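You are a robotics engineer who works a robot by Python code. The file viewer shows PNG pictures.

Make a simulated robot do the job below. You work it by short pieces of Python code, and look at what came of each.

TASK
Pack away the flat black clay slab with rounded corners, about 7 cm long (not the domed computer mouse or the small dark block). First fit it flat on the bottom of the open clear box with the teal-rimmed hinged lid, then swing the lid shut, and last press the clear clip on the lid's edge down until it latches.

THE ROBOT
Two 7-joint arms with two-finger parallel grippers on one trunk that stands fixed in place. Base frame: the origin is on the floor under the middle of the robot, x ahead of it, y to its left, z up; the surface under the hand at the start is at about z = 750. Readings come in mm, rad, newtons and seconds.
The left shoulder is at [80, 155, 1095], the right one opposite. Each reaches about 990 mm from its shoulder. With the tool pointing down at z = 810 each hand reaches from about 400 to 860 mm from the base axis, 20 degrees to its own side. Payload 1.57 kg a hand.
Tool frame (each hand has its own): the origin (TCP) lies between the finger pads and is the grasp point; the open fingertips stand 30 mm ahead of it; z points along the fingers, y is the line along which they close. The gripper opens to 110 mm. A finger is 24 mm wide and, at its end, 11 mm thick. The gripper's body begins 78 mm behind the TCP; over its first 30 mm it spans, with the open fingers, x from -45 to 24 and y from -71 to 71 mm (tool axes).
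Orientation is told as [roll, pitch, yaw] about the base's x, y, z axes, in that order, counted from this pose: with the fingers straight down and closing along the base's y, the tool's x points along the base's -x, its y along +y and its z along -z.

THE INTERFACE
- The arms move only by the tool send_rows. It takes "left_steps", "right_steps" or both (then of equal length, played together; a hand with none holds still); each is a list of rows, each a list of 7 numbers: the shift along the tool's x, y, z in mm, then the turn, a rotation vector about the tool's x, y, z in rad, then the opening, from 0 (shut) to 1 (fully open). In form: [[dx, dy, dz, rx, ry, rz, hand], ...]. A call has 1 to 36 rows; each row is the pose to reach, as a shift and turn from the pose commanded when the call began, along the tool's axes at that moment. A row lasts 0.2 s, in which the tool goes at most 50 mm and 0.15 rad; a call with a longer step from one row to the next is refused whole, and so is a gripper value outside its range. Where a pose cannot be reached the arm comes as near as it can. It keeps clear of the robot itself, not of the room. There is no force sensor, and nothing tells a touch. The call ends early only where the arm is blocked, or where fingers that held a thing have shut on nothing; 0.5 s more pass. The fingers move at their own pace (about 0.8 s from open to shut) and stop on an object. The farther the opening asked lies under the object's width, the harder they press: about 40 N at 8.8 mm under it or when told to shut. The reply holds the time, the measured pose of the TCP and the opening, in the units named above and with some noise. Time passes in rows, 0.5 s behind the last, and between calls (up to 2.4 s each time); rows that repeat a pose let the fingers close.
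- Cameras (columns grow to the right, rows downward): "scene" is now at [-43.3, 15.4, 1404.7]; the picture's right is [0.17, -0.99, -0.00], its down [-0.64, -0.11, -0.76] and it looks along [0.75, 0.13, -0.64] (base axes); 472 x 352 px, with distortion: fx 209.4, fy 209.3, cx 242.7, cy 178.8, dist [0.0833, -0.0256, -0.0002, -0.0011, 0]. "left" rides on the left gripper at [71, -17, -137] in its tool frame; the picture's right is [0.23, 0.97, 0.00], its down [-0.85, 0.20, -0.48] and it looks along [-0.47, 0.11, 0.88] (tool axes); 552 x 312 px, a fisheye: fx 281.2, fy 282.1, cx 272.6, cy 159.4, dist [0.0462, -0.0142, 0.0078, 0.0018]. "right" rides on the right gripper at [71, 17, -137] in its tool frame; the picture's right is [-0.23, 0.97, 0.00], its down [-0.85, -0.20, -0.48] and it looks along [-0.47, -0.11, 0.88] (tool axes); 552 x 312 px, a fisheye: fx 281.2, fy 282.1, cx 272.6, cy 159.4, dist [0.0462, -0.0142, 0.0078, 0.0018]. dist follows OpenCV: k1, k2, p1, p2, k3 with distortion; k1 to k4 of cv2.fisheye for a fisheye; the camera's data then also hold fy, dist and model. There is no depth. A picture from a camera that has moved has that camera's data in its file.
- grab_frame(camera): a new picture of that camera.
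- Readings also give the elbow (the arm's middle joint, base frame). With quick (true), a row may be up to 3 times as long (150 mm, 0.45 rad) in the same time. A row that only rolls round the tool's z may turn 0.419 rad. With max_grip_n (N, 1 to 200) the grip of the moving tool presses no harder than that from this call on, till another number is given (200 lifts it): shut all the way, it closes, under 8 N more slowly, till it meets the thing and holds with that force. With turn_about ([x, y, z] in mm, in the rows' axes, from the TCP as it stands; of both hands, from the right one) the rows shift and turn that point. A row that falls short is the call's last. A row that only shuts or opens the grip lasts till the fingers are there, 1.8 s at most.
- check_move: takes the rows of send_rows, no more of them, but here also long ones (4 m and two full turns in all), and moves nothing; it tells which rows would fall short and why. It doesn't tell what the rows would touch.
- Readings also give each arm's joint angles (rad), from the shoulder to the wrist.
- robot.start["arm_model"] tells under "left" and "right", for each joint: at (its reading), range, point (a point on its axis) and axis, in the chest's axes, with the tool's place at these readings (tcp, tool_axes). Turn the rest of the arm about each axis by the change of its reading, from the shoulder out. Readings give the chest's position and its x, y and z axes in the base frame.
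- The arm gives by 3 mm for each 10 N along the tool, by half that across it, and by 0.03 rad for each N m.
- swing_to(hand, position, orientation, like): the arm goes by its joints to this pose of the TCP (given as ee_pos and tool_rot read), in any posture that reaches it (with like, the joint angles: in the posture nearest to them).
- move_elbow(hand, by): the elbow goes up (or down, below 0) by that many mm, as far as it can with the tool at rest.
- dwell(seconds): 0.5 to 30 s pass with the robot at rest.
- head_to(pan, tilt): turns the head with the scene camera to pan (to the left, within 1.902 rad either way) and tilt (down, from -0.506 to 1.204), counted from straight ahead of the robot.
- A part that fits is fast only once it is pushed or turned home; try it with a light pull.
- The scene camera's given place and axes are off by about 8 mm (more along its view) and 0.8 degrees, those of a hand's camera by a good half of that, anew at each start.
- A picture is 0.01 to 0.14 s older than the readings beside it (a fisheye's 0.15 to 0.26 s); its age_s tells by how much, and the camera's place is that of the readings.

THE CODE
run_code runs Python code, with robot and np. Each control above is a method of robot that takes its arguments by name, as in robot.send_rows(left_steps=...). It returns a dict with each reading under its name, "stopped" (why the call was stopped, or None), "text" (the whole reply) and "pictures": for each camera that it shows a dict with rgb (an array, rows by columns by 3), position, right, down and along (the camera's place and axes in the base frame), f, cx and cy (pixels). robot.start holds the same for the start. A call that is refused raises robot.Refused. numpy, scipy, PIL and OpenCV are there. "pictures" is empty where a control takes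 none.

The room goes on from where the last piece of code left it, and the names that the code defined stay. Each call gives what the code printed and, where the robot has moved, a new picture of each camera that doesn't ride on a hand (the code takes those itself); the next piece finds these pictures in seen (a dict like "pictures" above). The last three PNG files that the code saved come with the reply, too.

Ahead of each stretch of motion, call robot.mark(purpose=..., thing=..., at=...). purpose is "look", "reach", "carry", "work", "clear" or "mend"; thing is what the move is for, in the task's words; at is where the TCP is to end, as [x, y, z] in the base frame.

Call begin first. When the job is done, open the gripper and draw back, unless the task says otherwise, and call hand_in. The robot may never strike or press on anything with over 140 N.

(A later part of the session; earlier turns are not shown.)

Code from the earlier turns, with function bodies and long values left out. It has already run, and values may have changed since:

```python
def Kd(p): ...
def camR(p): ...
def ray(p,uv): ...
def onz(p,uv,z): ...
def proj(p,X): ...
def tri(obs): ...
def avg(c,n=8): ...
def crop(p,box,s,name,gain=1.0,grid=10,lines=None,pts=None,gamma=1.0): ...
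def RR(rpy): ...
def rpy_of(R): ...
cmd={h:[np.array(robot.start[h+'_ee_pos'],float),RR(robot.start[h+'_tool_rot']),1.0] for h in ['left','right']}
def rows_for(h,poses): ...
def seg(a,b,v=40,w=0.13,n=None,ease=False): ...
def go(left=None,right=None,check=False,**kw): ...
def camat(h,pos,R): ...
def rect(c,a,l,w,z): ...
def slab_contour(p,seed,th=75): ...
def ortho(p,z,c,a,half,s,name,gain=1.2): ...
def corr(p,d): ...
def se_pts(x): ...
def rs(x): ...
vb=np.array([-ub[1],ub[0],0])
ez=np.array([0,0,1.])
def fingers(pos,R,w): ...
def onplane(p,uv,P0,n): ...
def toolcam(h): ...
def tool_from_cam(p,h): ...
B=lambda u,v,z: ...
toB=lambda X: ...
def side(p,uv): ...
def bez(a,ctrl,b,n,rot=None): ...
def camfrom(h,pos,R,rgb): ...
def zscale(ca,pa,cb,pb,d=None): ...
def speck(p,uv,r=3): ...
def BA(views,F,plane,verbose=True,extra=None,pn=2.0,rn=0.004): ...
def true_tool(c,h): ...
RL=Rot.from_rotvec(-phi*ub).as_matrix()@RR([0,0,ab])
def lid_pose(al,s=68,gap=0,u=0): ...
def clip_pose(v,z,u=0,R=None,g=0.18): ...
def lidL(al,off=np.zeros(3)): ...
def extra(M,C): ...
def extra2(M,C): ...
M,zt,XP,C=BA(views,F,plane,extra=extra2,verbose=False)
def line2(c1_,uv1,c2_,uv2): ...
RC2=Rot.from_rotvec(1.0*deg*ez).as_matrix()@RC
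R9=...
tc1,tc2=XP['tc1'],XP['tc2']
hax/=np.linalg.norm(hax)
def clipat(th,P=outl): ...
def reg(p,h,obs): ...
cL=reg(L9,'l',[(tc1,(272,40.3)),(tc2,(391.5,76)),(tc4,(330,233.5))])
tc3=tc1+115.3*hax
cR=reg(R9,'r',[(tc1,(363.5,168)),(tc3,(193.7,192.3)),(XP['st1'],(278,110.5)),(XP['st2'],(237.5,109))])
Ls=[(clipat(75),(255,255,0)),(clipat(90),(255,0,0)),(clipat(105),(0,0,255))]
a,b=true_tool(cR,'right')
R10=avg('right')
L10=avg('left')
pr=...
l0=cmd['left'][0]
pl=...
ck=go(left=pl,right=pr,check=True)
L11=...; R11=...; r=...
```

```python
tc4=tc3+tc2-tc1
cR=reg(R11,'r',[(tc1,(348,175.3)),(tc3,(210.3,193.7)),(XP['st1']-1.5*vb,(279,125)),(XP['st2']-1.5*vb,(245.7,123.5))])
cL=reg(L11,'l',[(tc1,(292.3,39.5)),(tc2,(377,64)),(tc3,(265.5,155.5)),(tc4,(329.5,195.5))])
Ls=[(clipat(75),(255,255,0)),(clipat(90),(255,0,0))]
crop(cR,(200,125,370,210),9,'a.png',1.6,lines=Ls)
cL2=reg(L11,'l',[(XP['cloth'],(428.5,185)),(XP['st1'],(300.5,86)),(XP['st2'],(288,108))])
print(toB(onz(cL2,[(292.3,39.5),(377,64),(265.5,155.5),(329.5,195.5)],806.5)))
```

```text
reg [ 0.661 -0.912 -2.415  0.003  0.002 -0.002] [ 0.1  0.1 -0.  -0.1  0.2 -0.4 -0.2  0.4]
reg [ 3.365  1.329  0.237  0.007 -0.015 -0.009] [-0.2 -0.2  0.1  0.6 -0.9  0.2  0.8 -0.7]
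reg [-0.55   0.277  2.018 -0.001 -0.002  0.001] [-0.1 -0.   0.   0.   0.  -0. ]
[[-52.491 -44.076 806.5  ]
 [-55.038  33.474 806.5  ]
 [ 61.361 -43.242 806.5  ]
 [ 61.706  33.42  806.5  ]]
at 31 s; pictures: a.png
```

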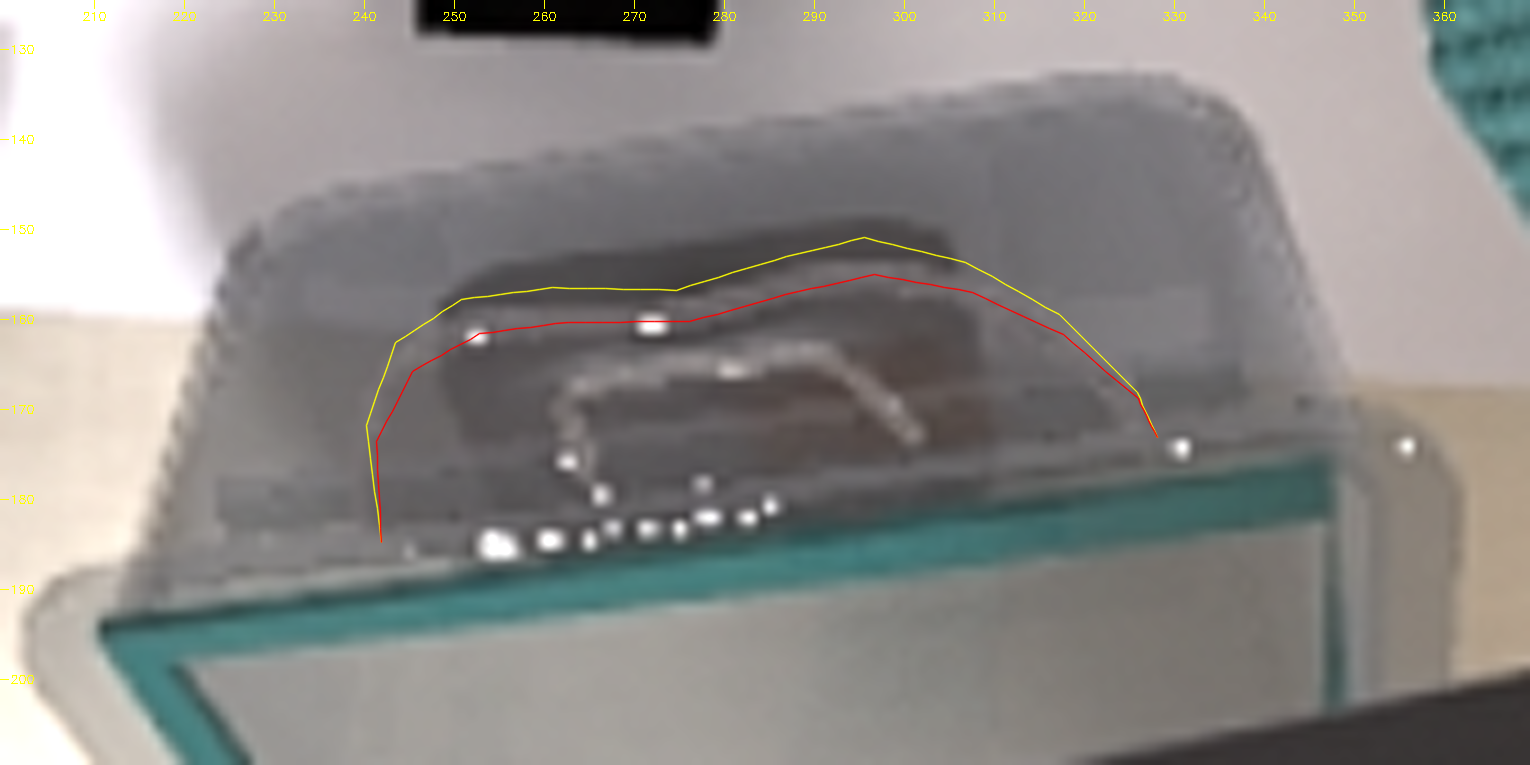

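```python
Le=[np.array([650,40,945.]),RL,1.0];Re=[np.array([700,-215,920.]),RC2,1.0]
pl=seg(cmd['left'],Le,n=6,ease=True);pr=seg(cmd['right'],Re,n=6,ease=True)
robot.mark(purpose='clear',thing='clear box',at=Re[0].tolist())
ck=go(left=pl,right=pr,check=True)
if 'every row' in ck['text']:
    r=go(left=pl,right=pr)
    R12=avg('right');L12=avg('left');S12=avg('scene')
    crop(R12,(0,0,552,312),3,'a.png',1.2,grid=0)
    crop(L12,(0,0,552,312),3,'b.png',1.2,grid=0)
    crop(S12,(170,0,460,250),5,'c.png',1.3,grid=0)
```

```text
every row is in reach
left cmd [650.  40. 945.] [-0.698  0.     0.297] got [650.0, 40.4, 945.1] [-0.698, -0.003, 0.296] 109.7 q [0.358, 0.693, 0.41, 1.801, 0.504, 0.564, -0.194] elbow [343.7, 282.5, 1356.3]
right cmd [ 700. -215.  920.] [-0.087 -0.349  1.886] got [700.3, -216.6, 921.3] [-0.088, -0.351, 1.884] 109.8 q [0.552, 0.932, 0.618, 1.281, -0.325, 1.101, -1.847] elbow [375.6, -345.0, 1275.7]
stopped None t 32.9
at 33 s; pictures: scene, a.png, b.png, c.png
```

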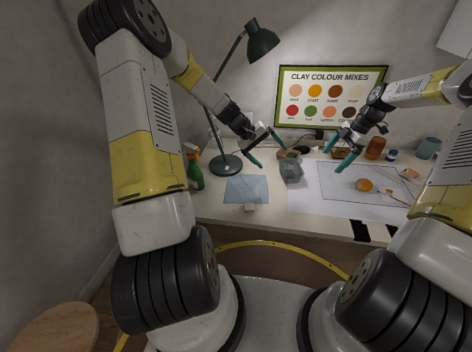

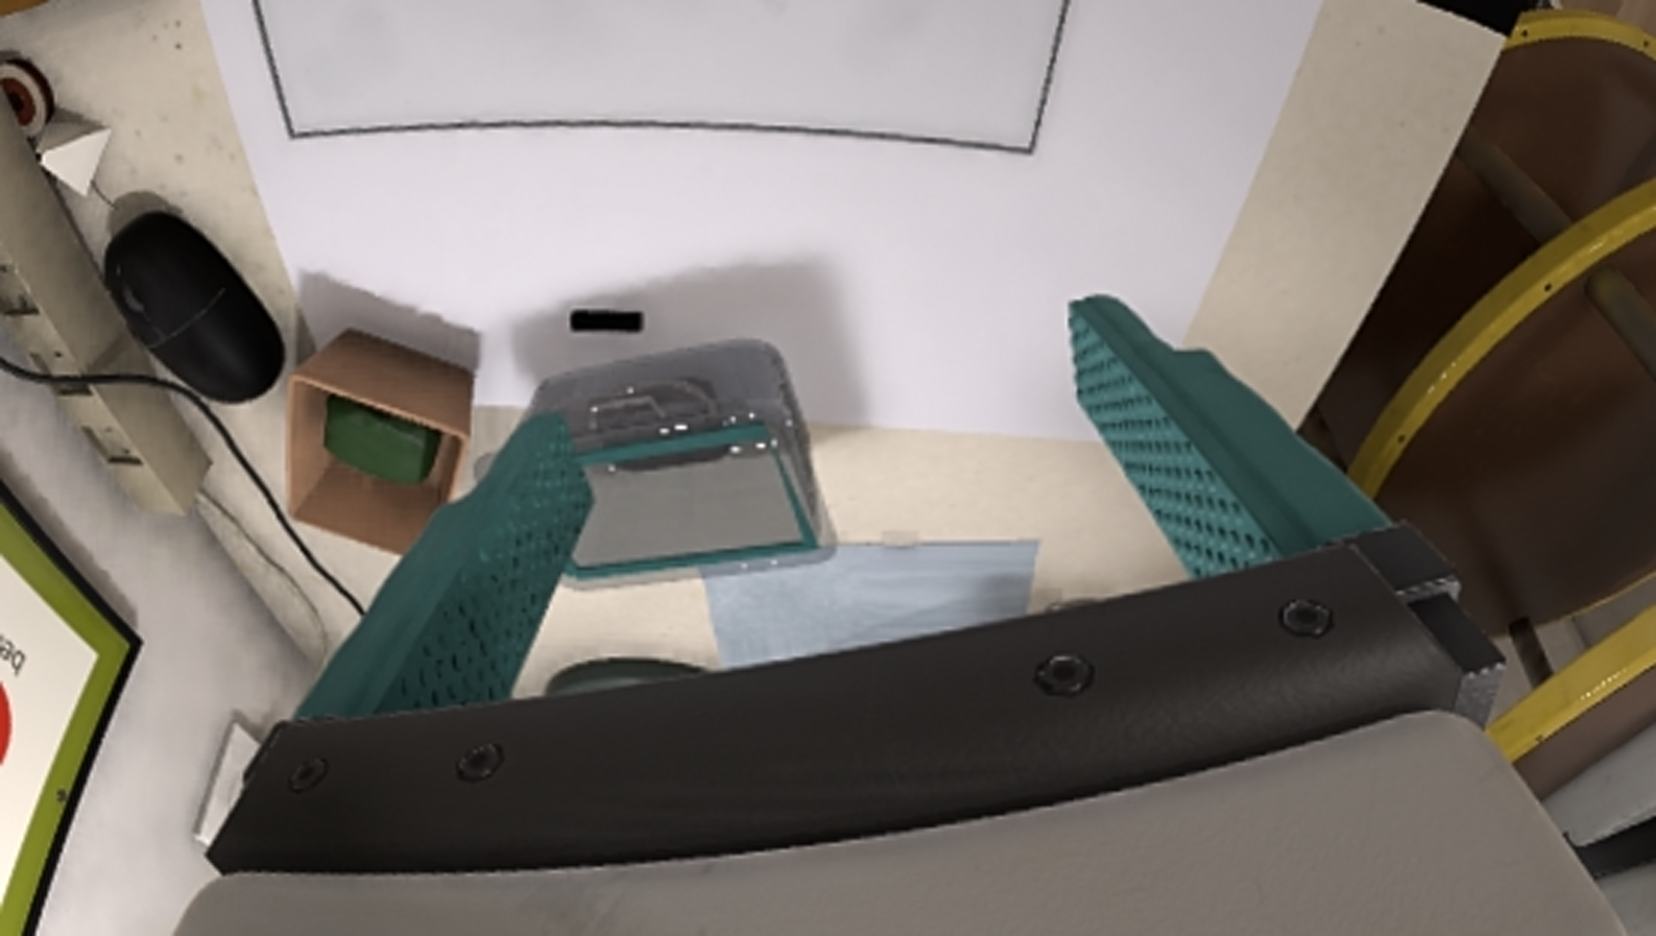

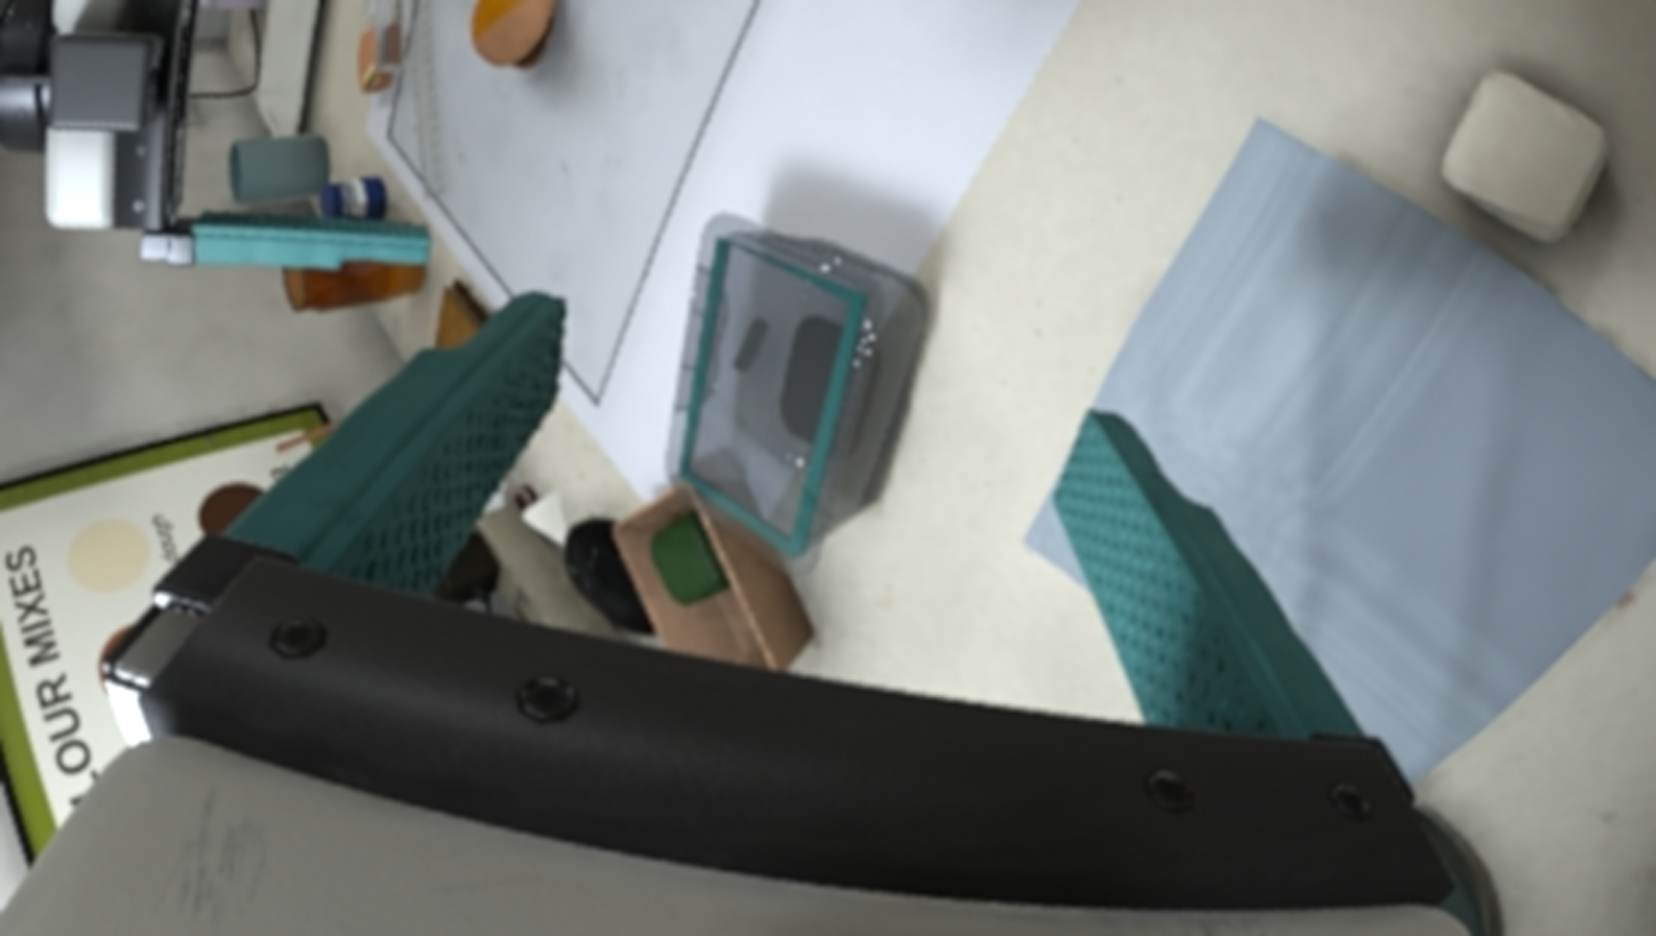

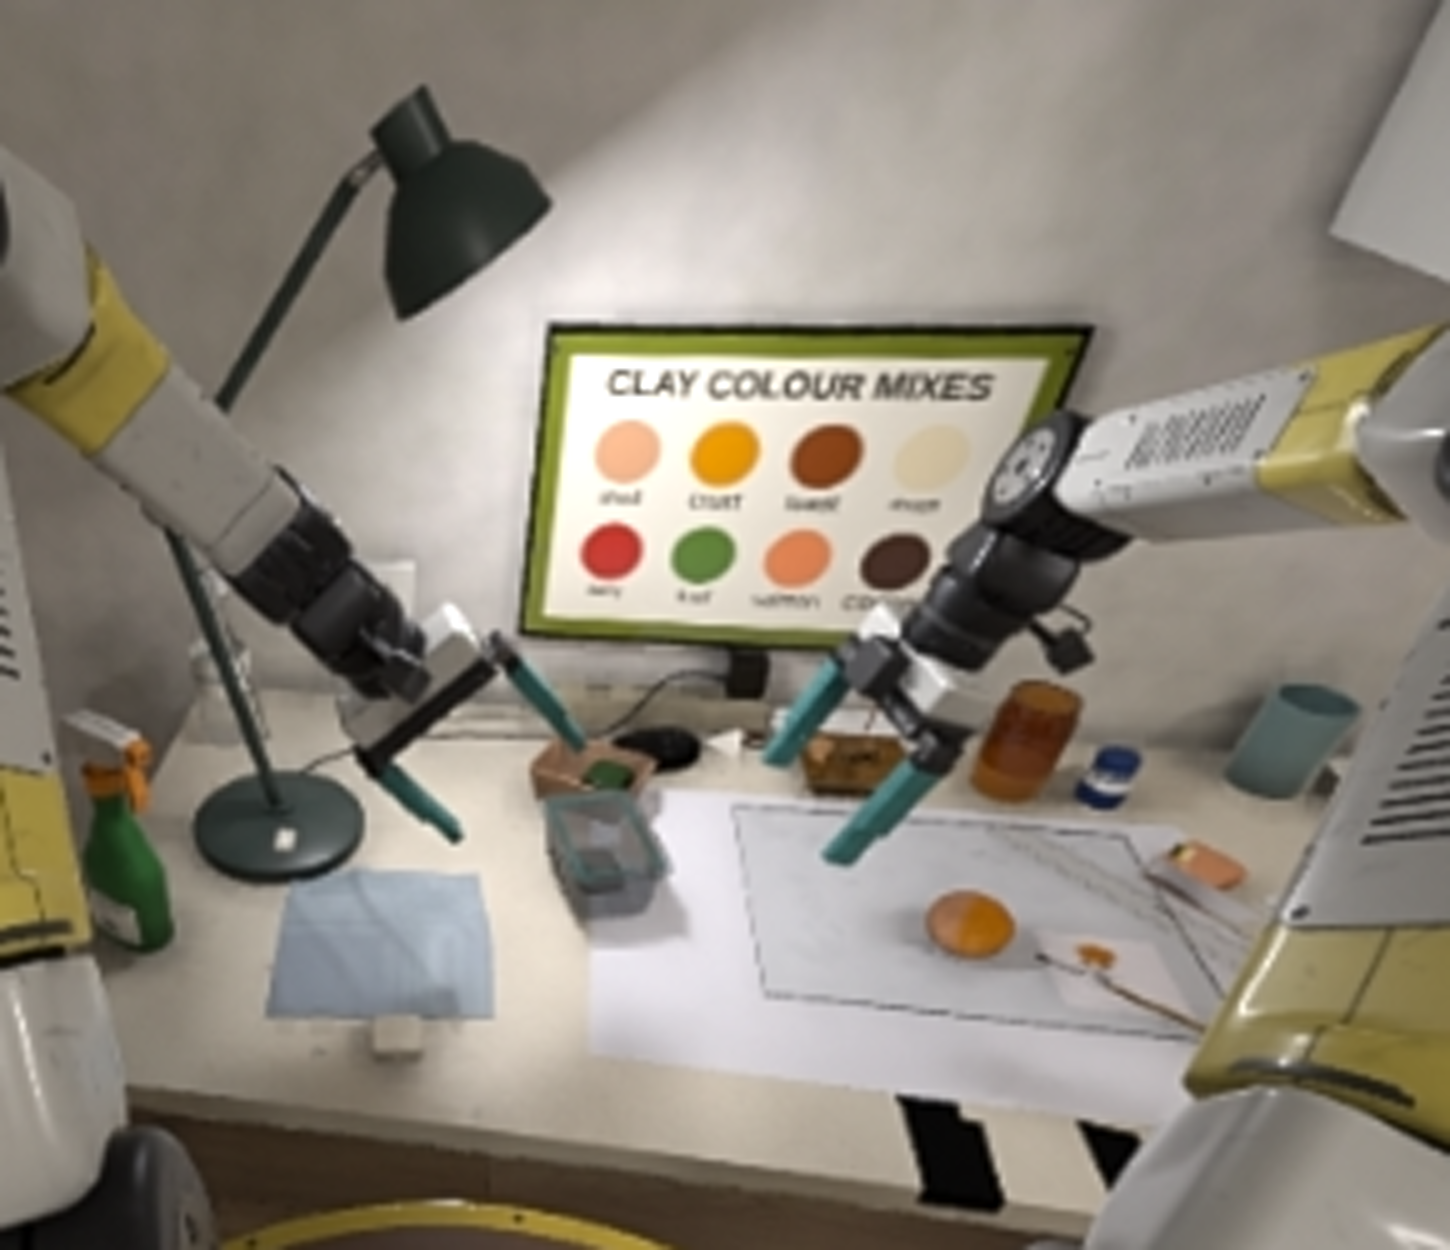

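Request:
hand_in()

```text
Handed in.
```

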